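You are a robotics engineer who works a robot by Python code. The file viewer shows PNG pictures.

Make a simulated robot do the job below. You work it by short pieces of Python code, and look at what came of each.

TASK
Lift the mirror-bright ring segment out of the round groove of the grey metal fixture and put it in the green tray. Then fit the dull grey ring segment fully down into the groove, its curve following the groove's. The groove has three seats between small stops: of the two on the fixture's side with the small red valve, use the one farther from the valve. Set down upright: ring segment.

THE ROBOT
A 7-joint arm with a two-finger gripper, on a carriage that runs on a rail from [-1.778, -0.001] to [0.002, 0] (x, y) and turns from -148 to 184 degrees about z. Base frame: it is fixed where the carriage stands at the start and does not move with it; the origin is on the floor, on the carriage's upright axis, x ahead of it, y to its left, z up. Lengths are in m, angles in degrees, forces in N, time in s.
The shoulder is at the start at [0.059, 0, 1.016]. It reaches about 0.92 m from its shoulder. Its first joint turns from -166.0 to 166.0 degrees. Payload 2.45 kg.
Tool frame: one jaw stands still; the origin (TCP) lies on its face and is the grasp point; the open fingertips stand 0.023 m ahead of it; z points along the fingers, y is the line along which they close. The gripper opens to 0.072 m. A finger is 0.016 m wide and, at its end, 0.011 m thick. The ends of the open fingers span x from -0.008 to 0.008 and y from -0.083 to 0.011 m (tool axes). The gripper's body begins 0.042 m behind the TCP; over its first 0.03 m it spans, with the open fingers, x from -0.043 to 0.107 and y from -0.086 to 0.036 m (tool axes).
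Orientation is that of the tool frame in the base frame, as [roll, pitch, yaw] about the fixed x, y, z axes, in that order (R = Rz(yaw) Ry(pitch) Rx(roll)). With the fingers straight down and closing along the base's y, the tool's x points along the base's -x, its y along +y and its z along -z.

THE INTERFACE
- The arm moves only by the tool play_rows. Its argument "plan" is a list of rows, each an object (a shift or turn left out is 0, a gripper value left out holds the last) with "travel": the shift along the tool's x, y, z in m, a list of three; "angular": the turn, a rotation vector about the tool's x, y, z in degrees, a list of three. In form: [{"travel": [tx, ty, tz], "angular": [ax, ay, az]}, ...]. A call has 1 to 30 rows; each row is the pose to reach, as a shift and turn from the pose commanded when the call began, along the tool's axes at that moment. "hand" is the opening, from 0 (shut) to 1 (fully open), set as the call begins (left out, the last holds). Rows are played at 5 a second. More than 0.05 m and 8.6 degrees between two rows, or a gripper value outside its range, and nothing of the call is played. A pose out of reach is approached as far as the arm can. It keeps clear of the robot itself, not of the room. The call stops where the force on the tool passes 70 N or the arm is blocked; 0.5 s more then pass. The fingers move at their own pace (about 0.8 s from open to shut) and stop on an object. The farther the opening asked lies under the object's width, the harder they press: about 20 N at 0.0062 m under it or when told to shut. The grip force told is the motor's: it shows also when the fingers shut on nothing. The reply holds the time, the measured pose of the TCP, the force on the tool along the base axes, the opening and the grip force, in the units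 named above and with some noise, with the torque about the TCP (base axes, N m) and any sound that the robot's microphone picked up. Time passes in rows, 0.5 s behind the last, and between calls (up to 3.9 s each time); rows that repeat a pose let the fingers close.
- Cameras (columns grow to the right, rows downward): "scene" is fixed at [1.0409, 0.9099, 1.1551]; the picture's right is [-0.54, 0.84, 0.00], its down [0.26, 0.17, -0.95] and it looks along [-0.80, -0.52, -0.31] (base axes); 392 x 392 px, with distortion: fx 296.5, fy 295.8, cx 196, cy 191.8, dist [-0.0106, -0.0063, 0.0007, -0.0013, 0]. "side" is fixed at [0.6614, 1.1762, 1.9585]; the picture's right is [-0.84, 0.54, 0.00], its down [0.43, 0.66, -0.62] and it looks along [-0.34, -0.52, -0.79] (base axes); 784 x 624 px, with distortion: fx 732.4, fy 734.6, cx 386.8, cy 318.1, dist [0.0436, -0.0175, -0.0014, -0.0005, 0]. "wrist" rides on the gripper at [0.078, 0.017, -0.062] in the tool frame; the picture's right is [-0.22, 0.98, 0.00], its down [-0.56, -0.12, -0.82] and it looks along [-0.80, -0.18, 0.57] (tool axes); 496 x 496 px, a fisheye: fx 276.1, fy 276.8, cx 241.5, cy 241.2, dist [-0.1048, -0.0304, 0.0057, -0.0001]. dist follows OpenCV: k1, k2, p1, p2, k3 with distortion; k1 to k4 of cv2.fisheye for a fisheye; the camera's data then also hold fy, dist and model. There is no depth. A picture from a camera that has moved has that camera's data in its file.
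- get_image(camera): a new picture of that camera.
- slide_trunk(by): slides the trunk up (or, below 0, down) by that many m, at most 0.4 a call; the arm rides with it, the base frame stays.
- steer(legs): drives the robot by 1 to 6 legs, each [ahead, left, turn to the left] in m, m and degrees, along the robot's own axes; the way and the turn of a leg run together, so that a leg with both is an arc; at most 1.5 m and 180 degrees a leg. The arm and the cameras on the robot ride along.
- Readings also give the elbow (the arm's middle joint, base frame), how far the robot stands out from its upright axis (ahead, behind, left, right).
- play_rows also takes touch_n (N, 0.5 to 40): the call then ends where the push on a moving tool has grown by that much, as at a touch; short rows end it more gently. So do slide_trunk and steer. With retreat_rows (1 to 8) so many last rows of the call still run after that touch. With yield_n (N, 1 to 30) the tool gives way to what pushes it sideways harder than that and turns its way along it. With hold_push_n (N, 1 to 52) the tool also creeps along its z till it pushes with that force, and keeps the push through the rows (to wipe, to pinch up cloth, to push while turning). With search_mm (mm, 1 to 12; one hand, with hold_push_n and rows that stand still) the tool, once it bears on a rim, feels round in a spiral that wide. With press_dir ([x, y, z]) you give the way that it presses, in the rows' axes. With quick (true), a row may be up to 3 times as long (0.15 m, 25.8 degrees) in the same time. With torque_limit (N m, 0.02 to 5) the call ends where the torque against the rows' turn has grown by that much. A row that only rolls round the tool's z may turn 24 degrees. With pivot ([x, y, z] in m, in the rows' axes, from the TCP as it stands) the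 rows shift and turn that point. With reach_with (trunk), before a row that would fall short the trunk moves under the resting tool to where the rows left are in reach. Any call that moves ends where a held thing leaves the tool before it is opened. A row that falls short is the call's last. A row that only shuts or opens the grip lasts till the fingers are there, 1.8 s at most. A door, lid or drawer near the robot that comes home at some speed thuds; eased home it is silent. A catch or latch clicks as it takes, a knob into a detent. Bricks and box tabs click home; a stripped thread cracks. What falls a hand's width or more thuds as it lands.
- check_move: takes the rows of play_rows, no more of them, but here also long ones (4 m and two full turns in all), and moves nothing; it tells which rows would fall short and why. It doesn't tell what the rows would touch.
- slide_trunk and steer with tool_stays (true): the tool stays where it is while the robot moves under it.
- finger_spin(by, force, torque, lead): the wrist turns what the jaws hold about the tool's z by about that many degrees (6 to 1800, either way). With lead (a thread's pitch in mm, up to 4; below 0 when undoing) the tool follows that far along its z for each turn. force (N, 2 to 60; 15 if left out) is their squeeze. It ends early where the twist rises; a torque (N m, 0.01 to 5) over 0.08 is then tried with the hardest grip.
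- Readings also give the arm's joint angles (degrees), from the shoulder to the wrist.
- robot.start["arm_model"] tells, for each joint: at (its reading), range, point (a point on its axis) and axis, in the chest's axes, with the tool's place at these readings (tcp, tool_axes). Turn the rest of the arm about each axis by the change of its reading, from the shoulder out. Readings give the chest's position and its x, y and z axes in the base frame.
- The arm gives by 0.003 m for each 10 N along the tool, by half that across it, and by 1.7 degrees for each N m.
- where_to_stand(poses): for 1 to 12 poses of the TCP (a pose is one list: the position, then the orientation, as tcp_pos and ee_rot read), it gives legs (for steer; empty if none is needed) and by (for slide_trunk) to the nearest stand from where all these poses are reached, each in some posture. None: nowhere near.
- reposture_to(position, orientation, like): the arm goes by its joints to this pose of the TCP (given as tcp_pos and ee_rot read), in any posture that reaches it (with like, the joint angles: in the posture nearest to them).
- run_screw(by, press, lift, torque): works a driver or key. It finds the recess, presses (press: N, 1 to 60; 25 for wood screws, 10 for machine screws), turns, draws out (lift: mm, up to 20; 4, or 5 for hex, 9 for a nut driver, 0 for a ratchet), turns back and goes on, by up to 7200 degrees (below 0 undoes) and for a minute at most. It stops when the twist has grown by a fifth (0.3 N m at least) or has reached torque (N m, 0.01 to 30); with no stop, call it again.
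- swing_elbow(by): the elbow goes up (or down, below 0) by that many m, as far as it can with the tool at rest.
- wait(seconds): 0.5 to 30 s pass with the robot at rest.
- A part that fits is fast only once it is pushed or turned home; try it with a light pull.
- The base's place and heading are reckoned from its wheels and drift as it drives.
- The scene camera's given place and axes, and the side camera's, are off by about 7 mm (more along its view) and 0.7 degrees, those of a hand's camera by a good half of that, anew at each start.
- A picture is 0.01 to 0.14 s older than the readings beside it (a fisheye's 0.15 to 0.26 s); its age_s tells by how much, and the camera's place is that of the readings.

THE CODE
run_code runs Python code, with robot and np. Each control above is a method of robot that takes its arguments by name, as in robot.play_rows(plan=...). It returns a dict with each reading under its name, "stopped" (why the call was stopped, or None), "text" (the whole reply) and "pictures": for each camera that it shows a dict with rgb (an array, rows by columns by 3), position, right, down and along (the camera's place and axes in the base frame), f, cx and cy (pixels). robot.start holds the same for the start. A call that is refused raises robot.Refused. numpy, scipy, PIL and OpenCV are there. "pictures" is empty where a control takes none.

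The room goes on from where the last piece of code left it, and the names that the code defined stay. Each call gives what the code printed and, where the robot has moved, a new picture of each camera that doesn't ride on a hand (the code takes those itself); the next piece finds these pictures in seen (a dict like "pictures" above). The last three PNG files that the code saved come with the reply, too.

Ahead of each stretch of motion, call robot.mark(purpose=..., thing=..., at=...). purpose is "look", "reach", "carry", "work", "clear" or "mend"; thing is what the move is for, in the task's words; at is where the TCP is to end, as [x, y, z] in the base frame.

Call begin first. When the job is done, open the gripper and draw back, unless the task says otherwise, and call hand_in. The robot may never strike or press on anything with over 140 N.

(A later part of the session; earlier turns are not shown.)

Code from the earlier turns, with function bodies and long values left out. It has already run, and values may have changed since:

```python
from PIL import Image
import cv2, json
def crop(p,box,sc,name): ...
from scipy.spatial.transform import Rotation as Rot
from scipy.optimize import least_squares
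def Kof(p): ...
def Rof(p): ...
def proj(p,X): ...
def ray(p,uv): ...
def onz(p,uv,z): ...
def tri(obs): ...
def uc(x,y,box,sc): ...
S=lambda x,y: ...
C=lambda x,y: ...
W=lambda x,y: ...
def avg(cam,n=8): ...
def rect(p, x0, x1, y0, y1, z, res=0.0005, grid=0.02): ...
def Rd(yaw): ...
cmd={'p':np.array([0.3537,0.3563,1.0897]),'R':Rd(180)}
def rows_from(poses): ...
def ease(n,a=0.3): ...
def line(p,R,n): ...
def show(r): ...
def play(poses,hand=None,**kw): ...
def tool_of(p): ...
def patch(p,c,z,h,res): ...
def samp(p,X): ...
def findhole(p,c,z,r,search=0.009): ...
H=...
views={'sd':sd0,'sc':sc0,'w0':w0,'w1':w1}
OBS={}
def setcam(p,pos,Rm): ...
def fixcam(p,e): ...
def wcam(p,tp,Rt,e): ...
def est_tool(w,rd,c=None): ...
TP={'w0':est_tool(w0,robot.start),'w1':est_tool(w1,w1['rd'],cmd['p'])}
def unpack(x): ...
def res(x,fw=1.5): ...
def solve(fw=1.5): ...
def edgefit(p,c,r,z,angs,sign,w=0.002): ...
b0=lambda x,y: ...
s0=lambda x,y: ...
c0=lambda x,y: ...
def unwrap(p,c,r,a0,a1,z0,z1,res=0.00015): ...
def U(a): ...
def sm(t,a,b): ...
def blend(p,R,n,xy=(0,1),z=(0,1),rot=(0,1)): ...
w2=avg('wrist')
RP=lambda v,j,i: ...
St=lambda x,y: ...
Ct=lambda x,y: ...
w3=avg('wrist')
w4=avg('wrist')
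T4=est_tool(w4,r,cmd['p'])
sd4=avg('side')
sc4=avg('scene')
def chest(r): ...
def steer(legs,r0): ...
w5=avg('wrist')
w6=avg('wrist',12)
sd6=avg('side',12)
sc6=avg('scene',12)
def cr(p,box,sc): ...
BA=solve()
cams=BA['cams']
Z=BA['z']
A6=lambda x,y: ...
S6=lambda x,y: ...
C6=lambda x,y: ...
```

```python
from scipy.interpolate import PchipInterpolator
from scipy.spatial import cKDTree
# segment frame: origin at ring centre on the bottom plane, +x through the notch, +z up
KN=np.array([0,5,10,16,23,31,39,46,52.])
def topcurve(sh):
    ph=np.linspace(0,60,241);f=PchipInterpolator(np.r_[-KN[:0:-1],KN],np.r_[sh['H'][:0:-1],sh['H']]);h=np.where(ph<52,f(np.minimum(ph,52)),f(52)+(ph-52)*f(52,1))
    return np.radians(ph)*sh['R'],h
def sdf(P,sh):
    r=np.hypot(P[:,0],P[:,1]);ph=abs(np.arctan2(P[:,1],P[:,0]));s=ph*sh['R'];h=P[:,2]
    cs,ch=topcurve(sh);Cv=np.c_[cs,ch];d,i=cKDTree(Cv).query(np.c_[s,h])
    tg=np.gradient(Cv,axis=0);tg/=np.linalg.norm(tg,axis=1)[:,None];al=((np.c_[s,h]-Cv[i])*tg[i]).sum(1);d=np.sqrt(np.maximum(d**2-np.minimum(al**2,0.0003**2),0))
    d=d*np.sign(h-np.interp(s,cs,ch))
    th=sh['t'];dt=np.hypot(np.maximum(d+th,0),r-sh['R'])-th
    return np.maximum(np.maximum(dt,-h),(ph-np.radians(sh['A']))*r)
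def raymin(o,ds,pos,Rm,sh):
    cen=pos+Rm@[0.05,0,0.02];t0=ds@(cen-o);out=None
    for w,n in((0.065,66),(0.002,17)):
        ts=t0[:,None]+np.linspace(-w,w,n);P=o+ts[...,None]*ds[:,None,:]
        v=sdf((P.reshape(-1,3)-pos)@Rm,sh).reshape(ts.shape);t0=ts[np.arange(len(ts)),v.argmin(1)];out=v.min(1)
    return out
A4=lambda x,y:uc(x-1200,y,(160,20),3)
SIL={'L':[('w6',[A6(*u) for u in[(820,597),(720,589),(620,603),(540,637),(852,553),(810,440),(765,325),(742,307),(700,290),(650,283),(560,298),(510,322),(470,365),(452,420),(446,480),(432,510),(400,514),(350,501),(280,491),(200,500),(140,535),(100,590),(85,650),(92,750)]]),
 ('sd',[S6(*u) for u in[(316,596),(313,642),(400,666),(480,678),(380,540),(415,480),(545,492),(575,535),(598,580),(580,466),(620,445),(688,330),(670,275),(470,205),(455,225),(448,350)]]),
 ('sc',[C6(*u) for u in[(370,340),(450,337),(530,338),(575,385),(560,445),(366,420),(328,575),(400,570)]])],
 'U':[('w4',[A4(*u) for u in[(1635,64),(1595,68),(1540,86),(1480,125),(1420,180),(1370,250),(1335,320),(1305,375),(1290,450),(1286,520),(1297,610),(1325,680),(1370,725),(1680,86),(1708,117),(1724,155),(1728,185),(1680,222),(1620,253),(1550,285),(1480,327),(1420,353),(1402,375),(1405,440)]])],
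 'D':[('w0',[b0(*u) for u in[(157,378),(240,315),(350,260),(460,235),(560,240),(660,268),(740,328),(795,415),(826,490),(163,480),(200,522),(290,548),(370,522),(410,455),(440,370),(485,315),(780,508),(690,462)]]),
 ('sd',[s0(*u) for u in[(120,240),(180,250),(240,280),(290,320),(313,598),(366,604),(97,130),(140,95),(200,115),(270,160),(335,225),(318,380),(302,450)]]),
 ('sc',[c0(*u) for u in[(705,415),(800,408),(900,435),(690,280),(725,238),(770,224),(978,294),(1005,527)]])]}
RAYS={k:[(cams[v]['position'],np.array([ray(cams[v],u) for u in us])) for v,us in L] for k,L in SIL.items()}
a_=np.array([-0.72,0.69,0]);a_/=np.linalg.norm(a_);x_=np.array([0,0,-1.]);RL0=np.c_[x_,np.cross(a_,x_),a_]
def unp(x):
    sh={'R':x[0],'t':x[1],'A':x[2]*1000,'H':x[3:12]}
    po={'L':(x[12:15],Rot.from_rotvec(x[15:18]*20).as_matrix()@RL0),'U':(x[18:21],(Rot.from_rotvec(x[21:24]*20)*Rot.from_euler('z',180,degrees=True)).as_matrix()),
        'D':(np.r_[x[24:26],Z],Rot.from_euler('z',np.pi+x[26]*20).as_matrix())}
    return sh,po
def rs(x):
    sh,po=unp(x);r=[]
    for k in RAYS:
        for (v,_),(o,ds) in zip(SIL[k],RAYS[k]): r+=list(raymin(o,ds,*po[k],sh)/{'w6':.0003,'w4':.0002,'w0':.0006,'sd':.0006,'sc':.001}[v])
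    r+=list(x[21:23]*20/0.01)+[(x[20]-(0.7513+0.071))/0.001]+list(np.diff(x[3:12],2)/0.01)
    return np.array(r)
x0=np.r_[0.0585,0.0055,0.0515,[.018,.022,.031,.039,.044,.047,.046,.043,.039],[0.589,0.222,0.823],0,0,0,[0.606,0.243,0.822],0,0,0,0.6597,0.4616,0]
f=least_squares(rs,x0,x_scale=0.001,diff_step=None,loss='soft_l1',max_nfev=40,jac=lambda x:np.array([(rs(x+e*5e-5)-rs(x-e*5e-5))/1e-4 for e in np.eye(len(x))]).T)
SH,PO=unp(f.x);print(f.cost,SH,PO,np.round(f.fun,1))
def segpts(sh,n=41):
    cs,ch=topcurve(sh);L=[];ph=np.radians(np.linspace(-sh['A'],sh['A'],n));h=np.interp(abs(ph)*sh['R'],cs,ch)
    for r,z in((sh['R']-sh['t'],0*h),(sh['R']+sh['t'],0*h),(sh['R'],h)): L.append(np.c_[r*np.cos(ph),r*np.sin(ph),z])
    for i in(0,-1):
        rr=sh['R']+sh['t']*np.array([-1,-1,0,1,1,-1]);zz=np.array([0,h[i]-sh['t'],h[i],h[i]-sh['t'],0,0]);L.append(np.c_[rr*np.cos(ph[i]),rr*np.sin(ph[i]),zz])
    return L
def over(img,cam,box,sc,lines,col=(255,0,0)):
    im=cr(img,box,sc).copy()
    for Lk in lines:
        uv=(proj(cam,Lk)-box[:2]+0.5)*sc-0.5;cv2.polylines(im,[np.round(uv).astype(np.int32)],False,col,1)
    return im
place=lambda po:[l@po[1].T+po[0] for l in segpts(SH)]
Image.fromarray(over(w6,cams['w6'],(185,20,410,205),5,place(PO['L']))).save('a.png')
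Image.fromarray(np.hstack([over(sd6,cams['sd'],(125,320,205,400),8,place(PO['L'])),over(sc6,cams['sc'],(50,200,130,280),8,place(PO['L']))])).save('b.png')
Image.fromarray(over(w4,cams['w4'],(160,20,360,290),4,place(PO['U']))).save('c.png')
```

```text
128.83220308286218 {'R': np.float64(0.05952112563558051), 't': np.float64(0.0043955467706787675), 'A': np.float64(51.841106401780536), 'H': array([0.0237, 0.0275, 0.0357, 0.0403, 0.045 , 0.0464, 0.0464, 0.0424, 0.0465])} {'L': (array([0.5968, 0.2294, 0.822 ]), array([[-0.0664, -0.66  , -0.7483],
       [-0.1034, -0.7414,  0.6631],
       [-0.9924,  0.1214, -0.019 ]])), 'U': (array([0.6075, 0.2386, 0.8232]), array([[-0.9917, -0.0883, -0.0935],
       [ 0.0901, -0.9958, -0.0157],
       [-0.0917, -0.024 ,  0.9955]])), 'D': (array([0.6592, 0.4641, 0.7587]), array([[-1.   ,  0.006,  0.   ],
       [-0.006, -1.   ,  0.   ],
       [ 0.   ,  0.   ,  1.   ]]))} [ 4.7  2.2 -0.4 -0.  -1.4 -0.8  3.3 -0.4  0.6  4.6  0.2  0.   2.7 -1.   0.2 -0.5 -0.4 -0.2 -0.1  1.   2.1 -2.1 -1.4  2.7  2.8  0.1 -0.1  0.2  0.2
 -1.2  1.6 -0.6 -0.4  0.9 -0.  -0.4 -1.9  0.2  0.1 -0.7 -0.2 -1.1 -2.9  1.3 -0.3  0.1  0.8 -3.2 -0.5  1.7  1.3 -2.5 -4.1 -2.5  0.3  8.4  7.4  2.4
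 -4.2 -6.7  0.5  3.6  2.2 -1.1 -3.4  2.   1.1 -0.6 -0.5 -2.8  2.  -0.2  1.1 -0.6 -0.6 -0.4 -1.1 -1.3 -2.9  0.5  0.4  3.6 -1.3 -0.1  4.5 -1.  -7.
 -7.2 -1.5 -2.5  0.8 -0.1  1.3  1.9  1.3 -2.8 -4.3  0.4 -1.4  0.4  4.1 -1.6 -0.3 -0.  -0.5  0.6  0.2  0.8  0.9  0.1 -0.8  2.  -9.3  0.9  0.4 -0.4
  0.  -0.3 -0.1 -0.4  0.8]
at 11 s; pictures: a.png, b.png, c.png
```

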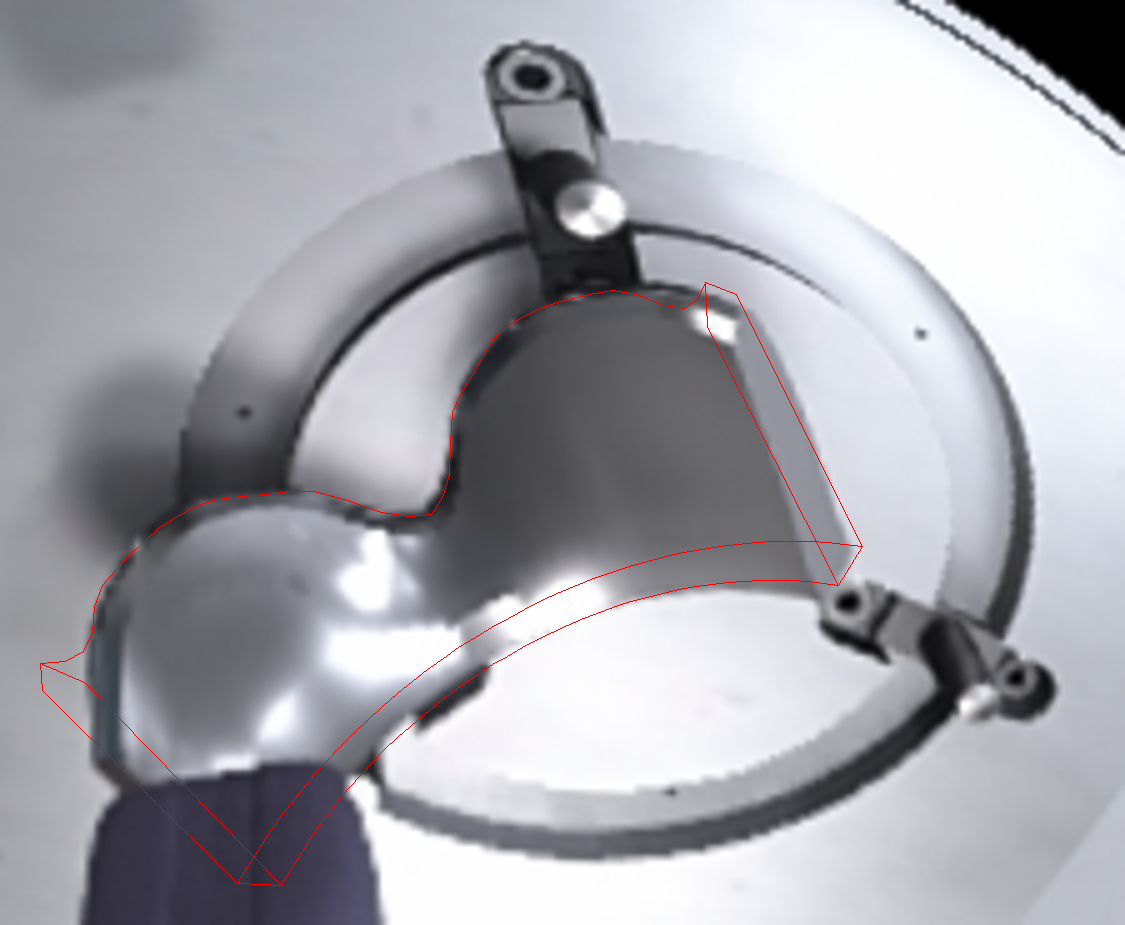

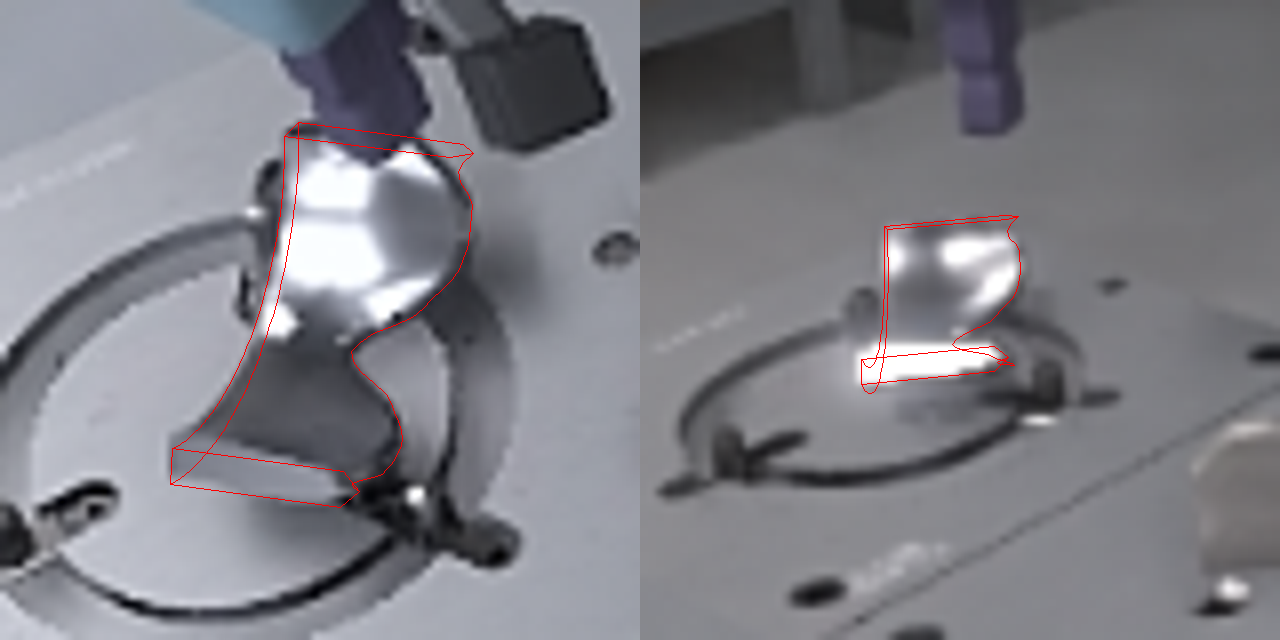

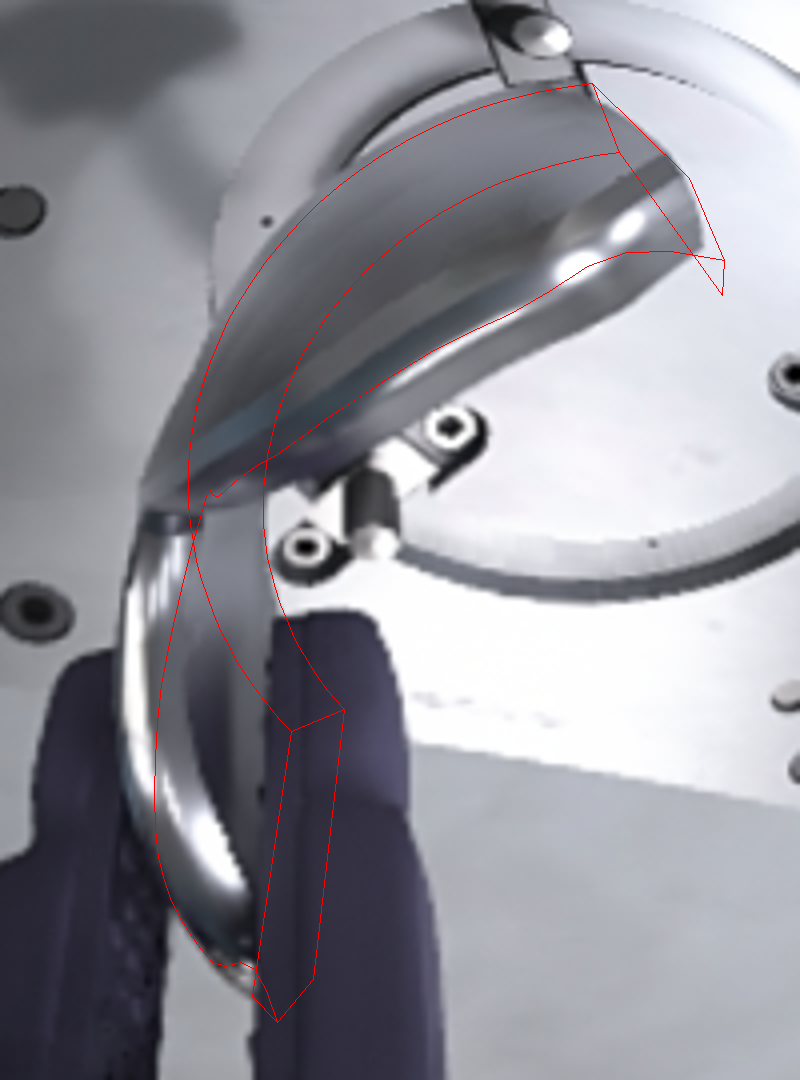

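```python
def sdf(P,sh):
    r=np.hypot(P[:,0],P[:,1]);ph=abs(np.arctan2(P[:,1],P[:,0]));s=ph*sh['R'];h=P[:,2]
    cs,ch=topcurve(sh);Cv=np.c_[cs,ch];d,i=cKDTree(Cv).query(np.c_[s,h])
    tg=np.gradient(Cv,axis=0);tg/=np.linalg.norm(tg,axis=1)[:,None];al=((np.c_[s,h]-Cv[i])*tg[i]).sum(1);d=np.sqrt(np.maximum(d**2-np.minimum(al**2,0.0003**2),0))
    Ht=np.interp(s,cs,ch);d=d*np.sign(h-Ht)
    Rm,th=sect(sh,h,Ht,ph)
    dt=np.hypot(np.maximum(d+th,0),r-Rm)-th
    return np.maximum(np.maximum(dt,-h),(ph-np.radians(sh['A']))*r-sh['e']*h/0.045)
def sect(sh,h,Ht,ph):
    u=np.clip(h/(np.maximum(Ht,0.01) if sh['rel'] else 0.045),0,1.1)
    return sh['R']+sh['k'][0]*u+sh['k'][1]*4*u*(1-u)+sh['k'][4]*u*(ph/0.9)**2, sh['t']+sh['k'][2]*u+sh['k'][3]*4*u*(1-u)
REL=False
def unp(x):
    sh={'R':x[0],'t':x[1],'A':x[2]*1000,'H':x[3:12],'k':x[27:32],'e':x[32],'rel':REL}
    po={'L':(x[12:15],Rot.from_rotvec(x[15:18]*20).as_matrix()@RL0),'U':(x[18:21],(Rot.from_rotvec(x[21:24]*20)*Rot.from_euler('z',180,degrees=True)).as_matrix()),
        'D':(np.r_[x[24:26],Z],Rot.from_euler('z',np.pi+x[26]*20).as_matrix())}
    return sh,po
def rs(x):
    sh,po=unp(x);r=[]
    for k in RAYS:
        for (v,_),(o,ds) in zip(SIL[k],RAYS[k]): r+=list(raymin(o,ds,*po[k],sh)/{'w6':.0003,'w4':.0003,'w0':.0006,'sd':.0006,'sc':.001}[v])
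    r+=list(x[21:23]*20/0.03)+[(x[20]-(0.7513+0.071))/0.002]+list(np.diff(x[3:12],2)/0.004)+list(x[27:33]/0.004)
    return np.array(r)
def segpts(sh,n=41):
    cs,ch=topcurve(sh);L=[];ph=np.radians(np.linspace(-sh['A'],sh['A'],n));h=np.interp(abs(ph)*sh['R'],cs,ch)
    for sg,z in((-1,0*h),(1,0*h),(0,h)):
        R,t=sect(sh,z,h,ph);r=R+sg*t;L.append(np.c_[r*np.cos(ph),r*np.sin(ph),z])
    for i in(0,-1):
        z1=np.linspace(0,h[i]-0.004,6);zz=np.r_[z1,h[i],z1[::-1],0];sg=np.r_[[-1]*6,0,[1]*6,-1];R,t=sect(sh,zz,h[i],ph[i]);rr=R+sg*t;p=ph[i]+np.sign(ph[i])*sh['e']*zz/0.045/rr
        L.append(np.c_[rr*np.cos(p),rr*np.sin(p),zz])
    return L
import time
fits={}
for REL in(False,True):
    t0=time.time()
    f=least_squares(rs,np.r_[x0,np.zeros(6)],x_scale=0.001,loss='soft_l1',max_nfev=20,jac=lambda x:(np.array([rs(x+e*3e-5) for e in np.eye(len(x))])-rs(x)).T/3e-5)
    SH,PO=unp(f.x);fits[REL]=(f.cost,SH,PO,f.x);print(REL,f.cost,SH,PO,np.round(f.fun,1),time.time()-t0)
_,SH,PO,_=min(fits.values(),key=lambda a:a[0])
Image.fromarray(over(w6,cams['w6'],(185,20,410,205),5,place(PO['L']))).save('a.png')
Image.fromarray(np.hstack([over(sd6,cams['sd'],(125,320,205,400),8,place(PO['L'])),over(sc6,cams['sc'],(50,200,130,280),8,place(PO['L']))])).save('b.png')
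Image.fromarray(over(w4,cams['w4'],(160,20,360,290),4,place(PO['U']))).save('c.png')
```

```text
False 46.04879086945292 {'R': np.float64(0.05838687278906263), 't': np.float64(0.004409692521404633), 'A': np.float64(52.85757015055318), 'H': array([0.0206, 0.0277, 0.0356, 0.0414, 0.0449, 0.0468, 0.0475, 0.0469, 0.0489]), 'k': array([ 0.0016,  0.0068, -0.004 , -0.0021,  0.0016]), 'e': np.float64(0.0030583285234209406), 'rel': False} {'L': (array([0.5939, 0.2269, 0.8214]), array([[-0.0274, -0.6562, -0.7541],
       [-0.0823, -0.7503,  0.6559],
       [-0.9962,  0.08  , -0.0334]])), 'U': (array([0.6072, 0.239 , 0.8253]), array([[-0.9963, -0.0791, -0.0333],
       [ 0.0784, -0.9967,  0.0196],
       [-0.0347,  0.0169,  0.9993]])), 'D': (array([0.6595, 0.4626, 0.7587]), array([[-0.9999, -0.014 ,  0.    ],
       [ 0.014 , -0.9999,  0.    ],
       [ 0.    ,  0.    ,  1.    ]]))} [-0.  -0.8 -1.8 -0.7 -0.9 -2.6  0.5 -0.3 -1.2 -0.  -0.  -1.   0.   0.8 -0.4 -0.6 -0.8  0.4  0.4 -0.2 -0.5 -1.  -0.   0.4  0.7  1.2 -1.5  0.2 -0.6
 -1.3  0.3  1.4 -0.2  0.1  0.4 -0.7 -0.  -0.2  0.9 -0.4  0.  -0.2  0.1  0.5 -0.4 -0.   1.7 -2.1 -0.3  1.9  2.4 -0.2 -2.1 -4.2 -4.5 -0.5  0.2  1.4
  2.4  0.   0.3  0.4  0.3 -0.7 -1.3 -0.  -0.4 -0.5  0.4 -0.2  0.3  0.2  1.3 -0.1  0.4  0.9  0.7  1.  -0.2 -0.   0.1 -0.1  0.3  0.6  5.5  2.1  0.3
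  1.2 -0.7 -0.  -0.  -0.4  0.2  0.3  1.   0.1  1.6 -0.1  0.9  0.5  0.6  1.3  1.1 -0.3 -0.5 -0.   0.2 -0.2  0.7  2.2 -0.9 -0.6 -1.1  1.5  0.2 -0.6
 -0.5 -0.4 -0.3 -0.3  0.7  0.4  1.7 -1.  -0.5  0.4  0.8] 7.387214422225952
True 89.34848780512067 {'R': np.float64(0.058268957510718256), 't': np.float64(0.004004276396358365), 'A': np.float64(53.60804169295049), 'H': array([0.0216, 0.026 , 0.0334, 0.0396, 0.0438, 0.0454, 0.0445, 0.0452, 0.0427]), 'k': array([ 0.003 ,  0.0044,  0.001 , -0.004 , -0.0013]), 'e': np.float64(-0.0005401461798813233), 'rel': True} {'L': (array([0.594 , 0.2273, 0.8209]), array([[-0.0238, -0.6533, -0.7567],
       [-0.075 , -0.7536,  0.653 ],
       [-0.9969,  0.0723, -0.0311]])), 'U': (array([0.607, 0.241, 0.821]), array([[-0.9995, -0.0198, -0.0229],
       [ 0.0206, -0.9991, -0.037 ],
       [-0.0222, -0.0375,  0.9991]])), 'D': (array([0.6598, 0.4631, 0.7587]), array([[-0.9996, -0.0274,  0.    ],
       [ 0.0274, -0.9996,  0.    ],
       [ 0.    ,  0.    ,  1.    ]]))} [  2.1   1.   -0.3   0.6  -2.7  -0.8   3.    0.7  -0.    1.8   0.3  -0.    0.8   0.3   0.    0.3  -0.7   0.7  -0.6   0.4   0.3  -1.3 -10.5  -0.4
   0.7   0.7   2.2   1.5   0.1  -0.6   1.3   1.4  -0.   -0.8  -0.8  -0.6  -5.4   0.1   1.1  -0.1   0.4   0.9  -1.2   3.3  -0.5   0.2   2.   -1.4
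  -0.5   0.4   0.7  -1.1  -1.4  -0.4  -1.9   1.1   3.3   2.5  -0.   -1.6  -0.4   2.5   0.9  -0.2  -1.9  -0.8   2.    1.4   0.1  -2.6   0.1  -1.8
   2.4   0.9   1.1   1.6   1.2   1.5   0.5   0.8  -0.6   2.8  -2.5   2.2   6.    0.7  -4.3  -4.5  -1.4   0.2   0.1  -0.6   0.    0.2   1.9   0.5
   0.2  -3.   -3.6  -2.6   1.2   1.    0.7  -0.4  -0.6   0.   -0.3  -1.4   1.6   0.9  -0.2   1.2  -0.8  -0.7   0.8  -0.3  -0.5  -0.6  -0.7   0.4
  -0.8   0.8   1.1   0.2  -1.   -0.3  -0.1] 7.722790956497192
at 11 s; pictures: a.png, b.png, c.png
```

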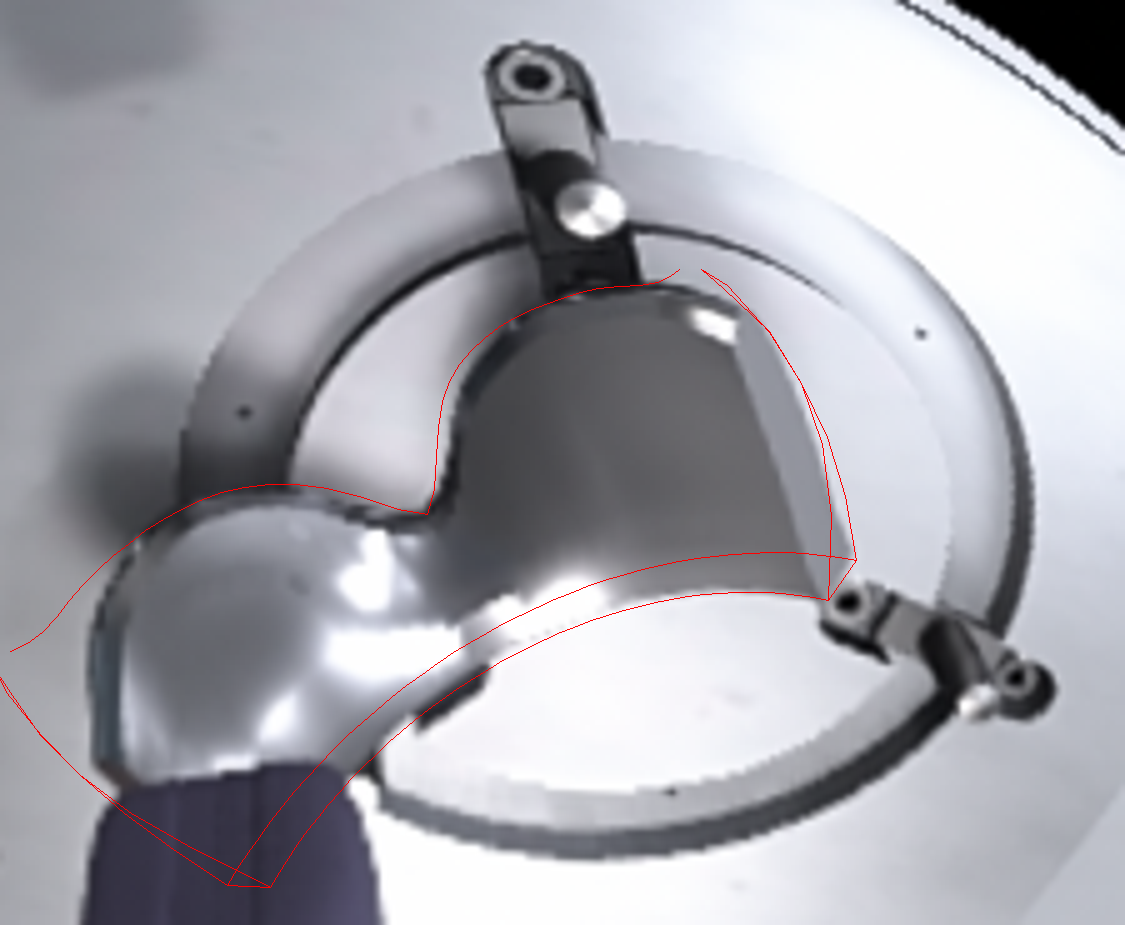

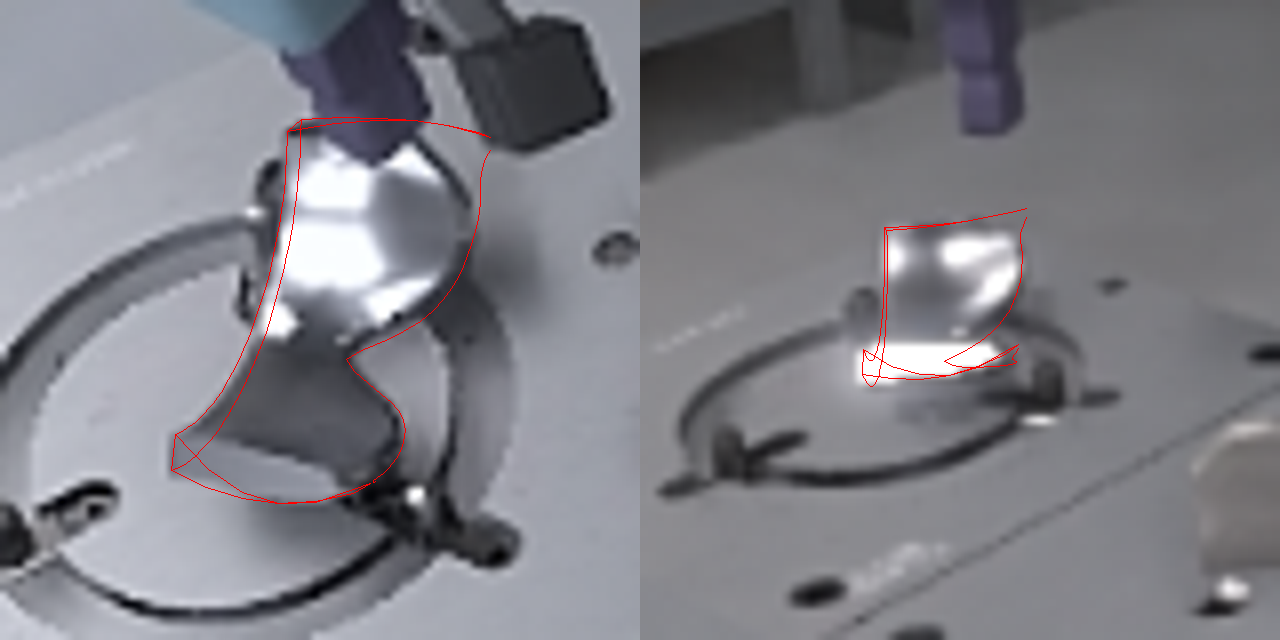

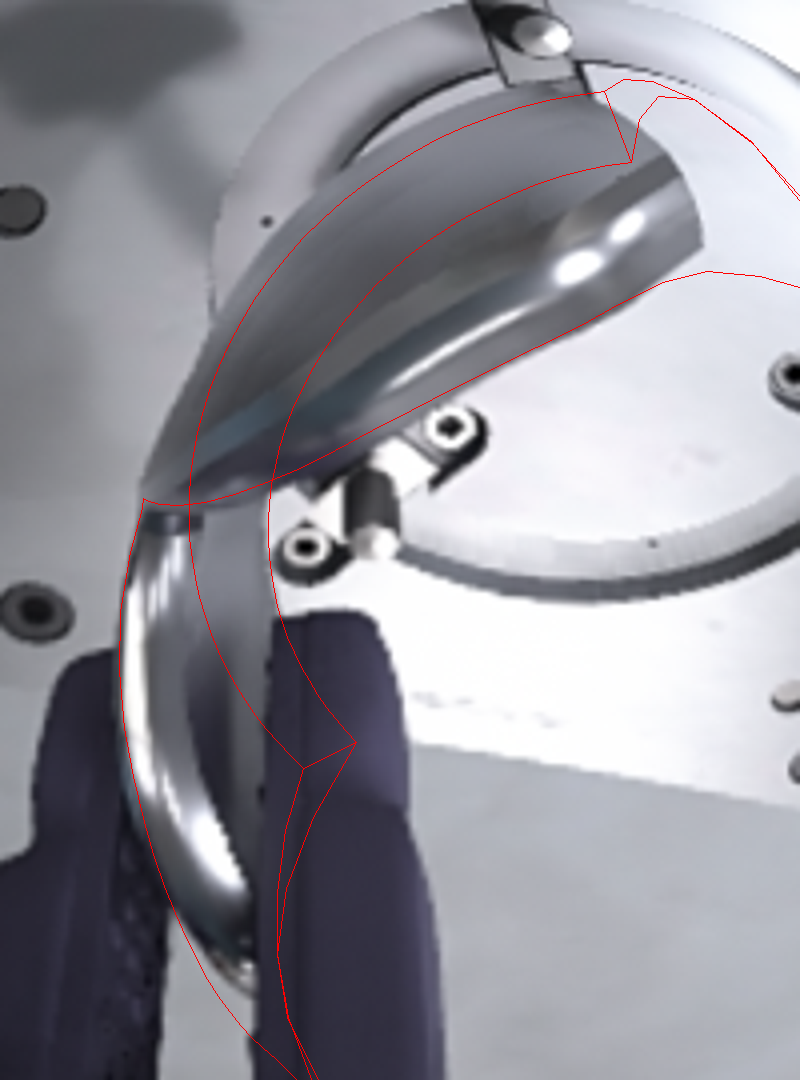

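```python
pos,Rm=PO['L'];ph=np.radians(-52.3)
er=Rm@[np.cos(ph),np.sin(ph),0];ez=Rm[:,2]
def planeview(p,o,e1,e2,r1,r2,res=0.00007):
    A,B=np.meshgrid(np.arange(*r1,res),np.arange(r2[1],r2[0],-res))
    uv=proj(p,o+A.reshape(-1,1)*e1+B.reshape(-1,1)*e2).reshape(A.shape+(2,)).astype(np.float32)
    im=cv2.remap(p['rgb'],uv[...,0],uv[...,1],cv2.INTER_CUBIC)
    for a in np.arange(0.05,0.071,0.005):
        j=int((a-r1[0])/res);cv2.putText(im,'%d'%round(a*1000),(j-8,10),0,0.4,(0,0,255))
        for b in np.arange(0,0.051,0.005):
            i=int((r2[1]-b)/res);cv2.circle(im,(j,i),1,(255,0,0),-1);cv2.putText(im,'%d'%round(b*1000),(0,i),0,0.4,(255,0,0))
    return im
def withimg(c,p):
    q=dict(c);q['rgb']=p['rgb'];q.pop('g',None);return q
Image.fromarray(np.hstack([planeview(c,pos,er,ez,(0.043,0.074),(-0.005,0.055)) for c in(cams['w6'],withimg(cams['sd'],sd6),withimg(cams['sc'],sc6))])).save('a.png')
```

```text
at 11 s; pictures: a.png
```

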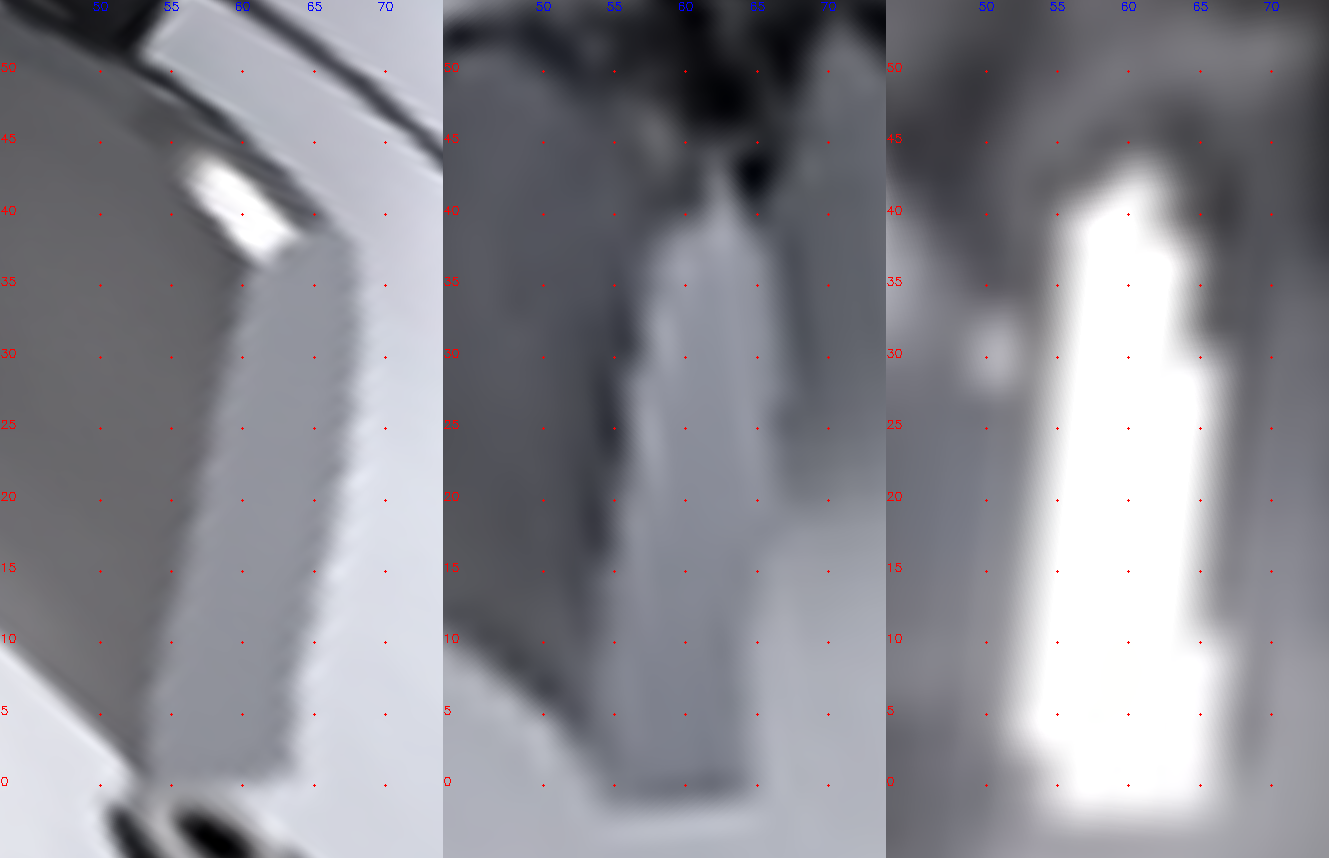

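```python
def PV(c,x,y,k): return proj(cams[c],pos+(0.043+(x-443*k)*0.00007)*er+(0.055-y*0.00007)*ez)[0]
EF=[('w6',[PV('w6',*u,0) for u in[(143,760),(160,660),(185,560),(210,440),(232,350),(252,275),(320,225),(356,270),(360,380),(340,500),(312,640),(295,765),(220,783)]]),
    ('sd',[PV('sd',*u,1) for u in[(597,780),(604,620),(622,480),(638,340),(660,245),(720,190),(772,260),(785,400),(772,560),(758,700),(755,790),(680,808)]])]
EFR=[(cams[v]['position'],np.array([ray(cams[v],u) for u in us])) for v,us in EF]
def sect(sh,h,Ht,ph):
    u=np.clip(h/(np.maximum(Ht,0.01) if sh['rel'] else 0.045),0,1.1);w=np.clip(h/np.maximum(Ht,0.01),0,1)
    return sh['R']+sh['k'][0]*u+sh['k'][1]*4*u*(1-u)+sh['k'][4]*u*(ph/0.9)**2, sh['t']+sh['k'][2]*w**4
def rs(x):
    sh,po=unp(x);r=[]
    for k in RAYS:
        for (v,_),(o,ds) in zip(SIL[k],RAYS[k]): r+=list(raymin(o,ds,*po[k],sh)/{'w6':.0003,'w4':.0003,'w0':.0006,'sd':.0006,'sc':.001}[v])
    p,R=po['L'];a=np.radians(sh['A']);n=R@[np.sin(a),np.cos(a),0]
    for (o,ds),sg in zip(EFR,(.0003,.0005)):
        P=(o+ds*(((p-o)@n)/(ds@n))[:,None]-p)@R;s2=dict(sh);s2['A']=80;r+=list(sdf(P,s2)/sg)
    r+=list(x[21:23]*20/0.04)+[(x[20]-(0.7513+0.071))/0.003]+list(np.diff(x[3:12],2)/0.004)+list((x[27:33]-[0,0,-.001,0,0,0])/[.005,.002,.0005,1e-4,.001,1e-4])+[(x[1]-0.0052)/0.0001]
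    return np.array(r)
fits2={}
for REL in(False,True):
    xs=fits[True][3].copy();xs[1]=.0052;xs[2]=.052;xs[3:12]=[.021,.025,.033,.039,.044,.047,.046,.044,.040];xs[27:33]=[.005,0,-.001,0,0,0]
    f=least_squares(rs,xs,x_scale=0.001,loss='soft_l1',max_nfev=30,jac=lambda x:(np.array([rs(x+e*3e-5) for e in np.eye(len(x))])-rs(x)).T/3e-5)
    SH,PO=unp(f.x);fits2[REL]=(f.cost,SH,PO,f.x);print(REL,f.cost,SH,PO,np.round(f.fun,1))
_,SH,PO,_=min(fits2.values(),key=lambda a:a[0])
Image.fromarray(over(w6,cams['w6'],(185,20,410,205),5,place(PO['L']))).save('a.png')
Image.fromarray(np.hstack([over(sd6,cams['sd'],(125,320,205,400),8,place(PO['L'])),over(sc6,cams['sc'],(50,200,130,280),8,place(PO['L']))])).save('b.png')
Image.fromarray(over(w4,cams['w4'],(160,20,360,290),4,place(PO['U']))).save('c.png')
```

```text
False 135.2583327481885 {'R': np.float64(0.05748136276745538), 't': np.float64(0.005129932262516404), 'A': np.float64(51.93339386663914), 'H': array([0.0215, 0.0257, 0.0333, 0.0393, 0.0437, 0.0453, 0.0453, 0.0439, 0.0415]), 'k': array([ 0.0026,  0.0015, -0.0011,  0.    ,  0.0006]), 'e': np.float64(-1.4682071126680638e-05), 'rel': False} {'L': (array([0.5957, 0.2273, 0.8211]), array([[-0.0704, -0.6615, -0.7466],
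       [-0.0576, -0.7445,  0.6651],
       [-0.9959,  0.0899,  0.0143]])), 'U': (array([0.6064, 0.2391, 0.8199]), array([[-0.9963, -0.0789, -0.0344],
       [ 0.0802, -0.9961, -0.0375],
       [-0.0314, -0.0402,  0.9987]])), 'D': (array([0.659 , 0.4629, 0.7587]), array([[-1.    , -0.0093,  0.    ],
       [ 0.0093, -1.    ,  0.    ],
       [ 0.    ,  0.    ,  1.    ]]))} [ -0.2  -0.6  -1.2   0.1  -0.1  -1.5   2.1   0.5   2.5   2.5   0.9   0.4   1.5   0.   -0.2  -0.2  -0.4   0.4  -0.7  -0.    0.1  -4.3 -12.3   0.3
   1.1   1.   -0.1  -0.2  -0.2  -0.7   1.7   0.4  -0.7   0.4  -0.   -1.4  -7.    1.9   0.5   0.2   0.8  -0.1  -2.1   1.3  -0.7   0.8   1.7  -3.1
   0.2   1.6   1.3  -1.6  -2.9  -3.9  -3.4   2.9   2.6   1.3  -0.9  -0.8  -0.2   0.9   0.5  -0.3  -1.6   0.5   1.    0.1  -0.1  -1.2  -2.3  -4.8
   1.4  -0.2   0.1   0.6   0.3   0.6  -0.4  -0.9   1.    1.5  -3.2   2.8   7.6   1.9  -4.1  -7.9   0.3  -0.7   0.2  -2.   -1.2  -1.2  -1.3  -0.4
  -2.5  -3.3  -3.5  -2.    1.8  -0.2   0.3   0.2  -1.2  -0.5   0.4  -1.    1.1   0.8  -0.9   3.3   4.    1.8  -0.7  -3.8  -7.   -2.1   1.5   2.1
  -0.7  -2.7  -0.7   0.9  -0.1   2.5   1.9   0.9  -1.1   0.9  -0.4   0.5  -0.2   0.3   1.8   3.9   1.   -0.8  -0.8   0.9  -0.4  -0.4  -0.7  -0.4
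  -0.3  -0.3   0.5   0.8  -0.1   0.    0.6  -0.1  -0.7]
True 131.44141175585042 {'R': np.float64(0.05725231524418102), 't': np.float64(0.005141041454371487), 'A': np.float64(52.24794636746101), 'H': array([0.0208, 0.0254, 0.0331, 0.0388, 0.0434, 0.0449, 0.0449, 0.0435, 0.0406]), 'k': array([ 0.0036,  0.0004, -0.0006, -0.    ,  0.0002]), 'e': np.float64(-2.3841593408886605e-05), 'rel': True} {'L': (array([0.5961, 0.2274, 0.8209]), array([[-0.0795, -0.662 , -0.7452],
       [-0.0572, -0.7434,  0.6665],
       [-0.9952,  0.0956,  0.0213]])), 'U': (array([0.6064, 0.2396, 0.82  ]), array([[-0.9971, -0.0701, -0.0281],
       [ 0.0713, -0.9965, -0.0427],
       [-0.025 , -0.0446,  0.9987]])), 'D': (array([0.6588, 0.4628, 0.7587]), array([[-0.9998, -0.0195,  0.    ],
       [ 0.0195, -0.9998,  0.    ],
       [ 0.    ,  0.    ,  1.    ]]))} [ -0.2  -0.2  -1.    0.   -0.3  -1.2   1.1   1.3   2.3   2.    0.6   0.3   2.    0.2  -0.2   0.2  -0.6   0.   -0.6  -0.1   0.3  -3.7 -11.1   0.
   1.    1.    0.5  -0.3  -0.1  -0.5   1.6   0.7  -0.2   0.1  -0.1  -1.2  -6.5   1.7   0.3   0.2   0.5  -0.6  -2.7   1.5  -0.7   0.9   1.6  -2.6
   0.1   1.5   1.3  -1.3  -2.4  -2.4  -4.2   1.7   3.    1.4  -1.4  -1.3  -0.2   1.4   0.3  -0.3  -1.3   0.6   1.2   0.3  -0.1  -1.6  -3.   -5.8
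   1.4  -0.1   0.2   0.7   0.3   0.7  -0.   -0.1   0.9   2.2  -3.    4.1   9.1   2.5  -4.5  -7.2   0.8   0.2   0.4  -2.2  -1.3  -1.3  -2.   -0.1
  -2.3  -3.6  -4.3  -2.8   1.3   0.2   0.5   0.5  -1.2  -0.6   0.8  -0.7   1.    0.6  -0.6   3.8   3.4   0.8  -1.4  -3.8  -4.8  -0.1  -0.2   1.7
   0.   -2.1  -1.5   0.4   0.2   1.7   0.9   0.4   0.3   2.8  -0.7   1.    0.7   0.7   1.6   3.8   1.1  -0.7  -0.8   0.8  -0.5  -0.3  -0.8  -0.4
  -0.4  -0.4   0.7   0.2   0.8  -0.    0.2  -0.2  -0.6]
at 11 s; pictures: a.png, b.png, c.png
```

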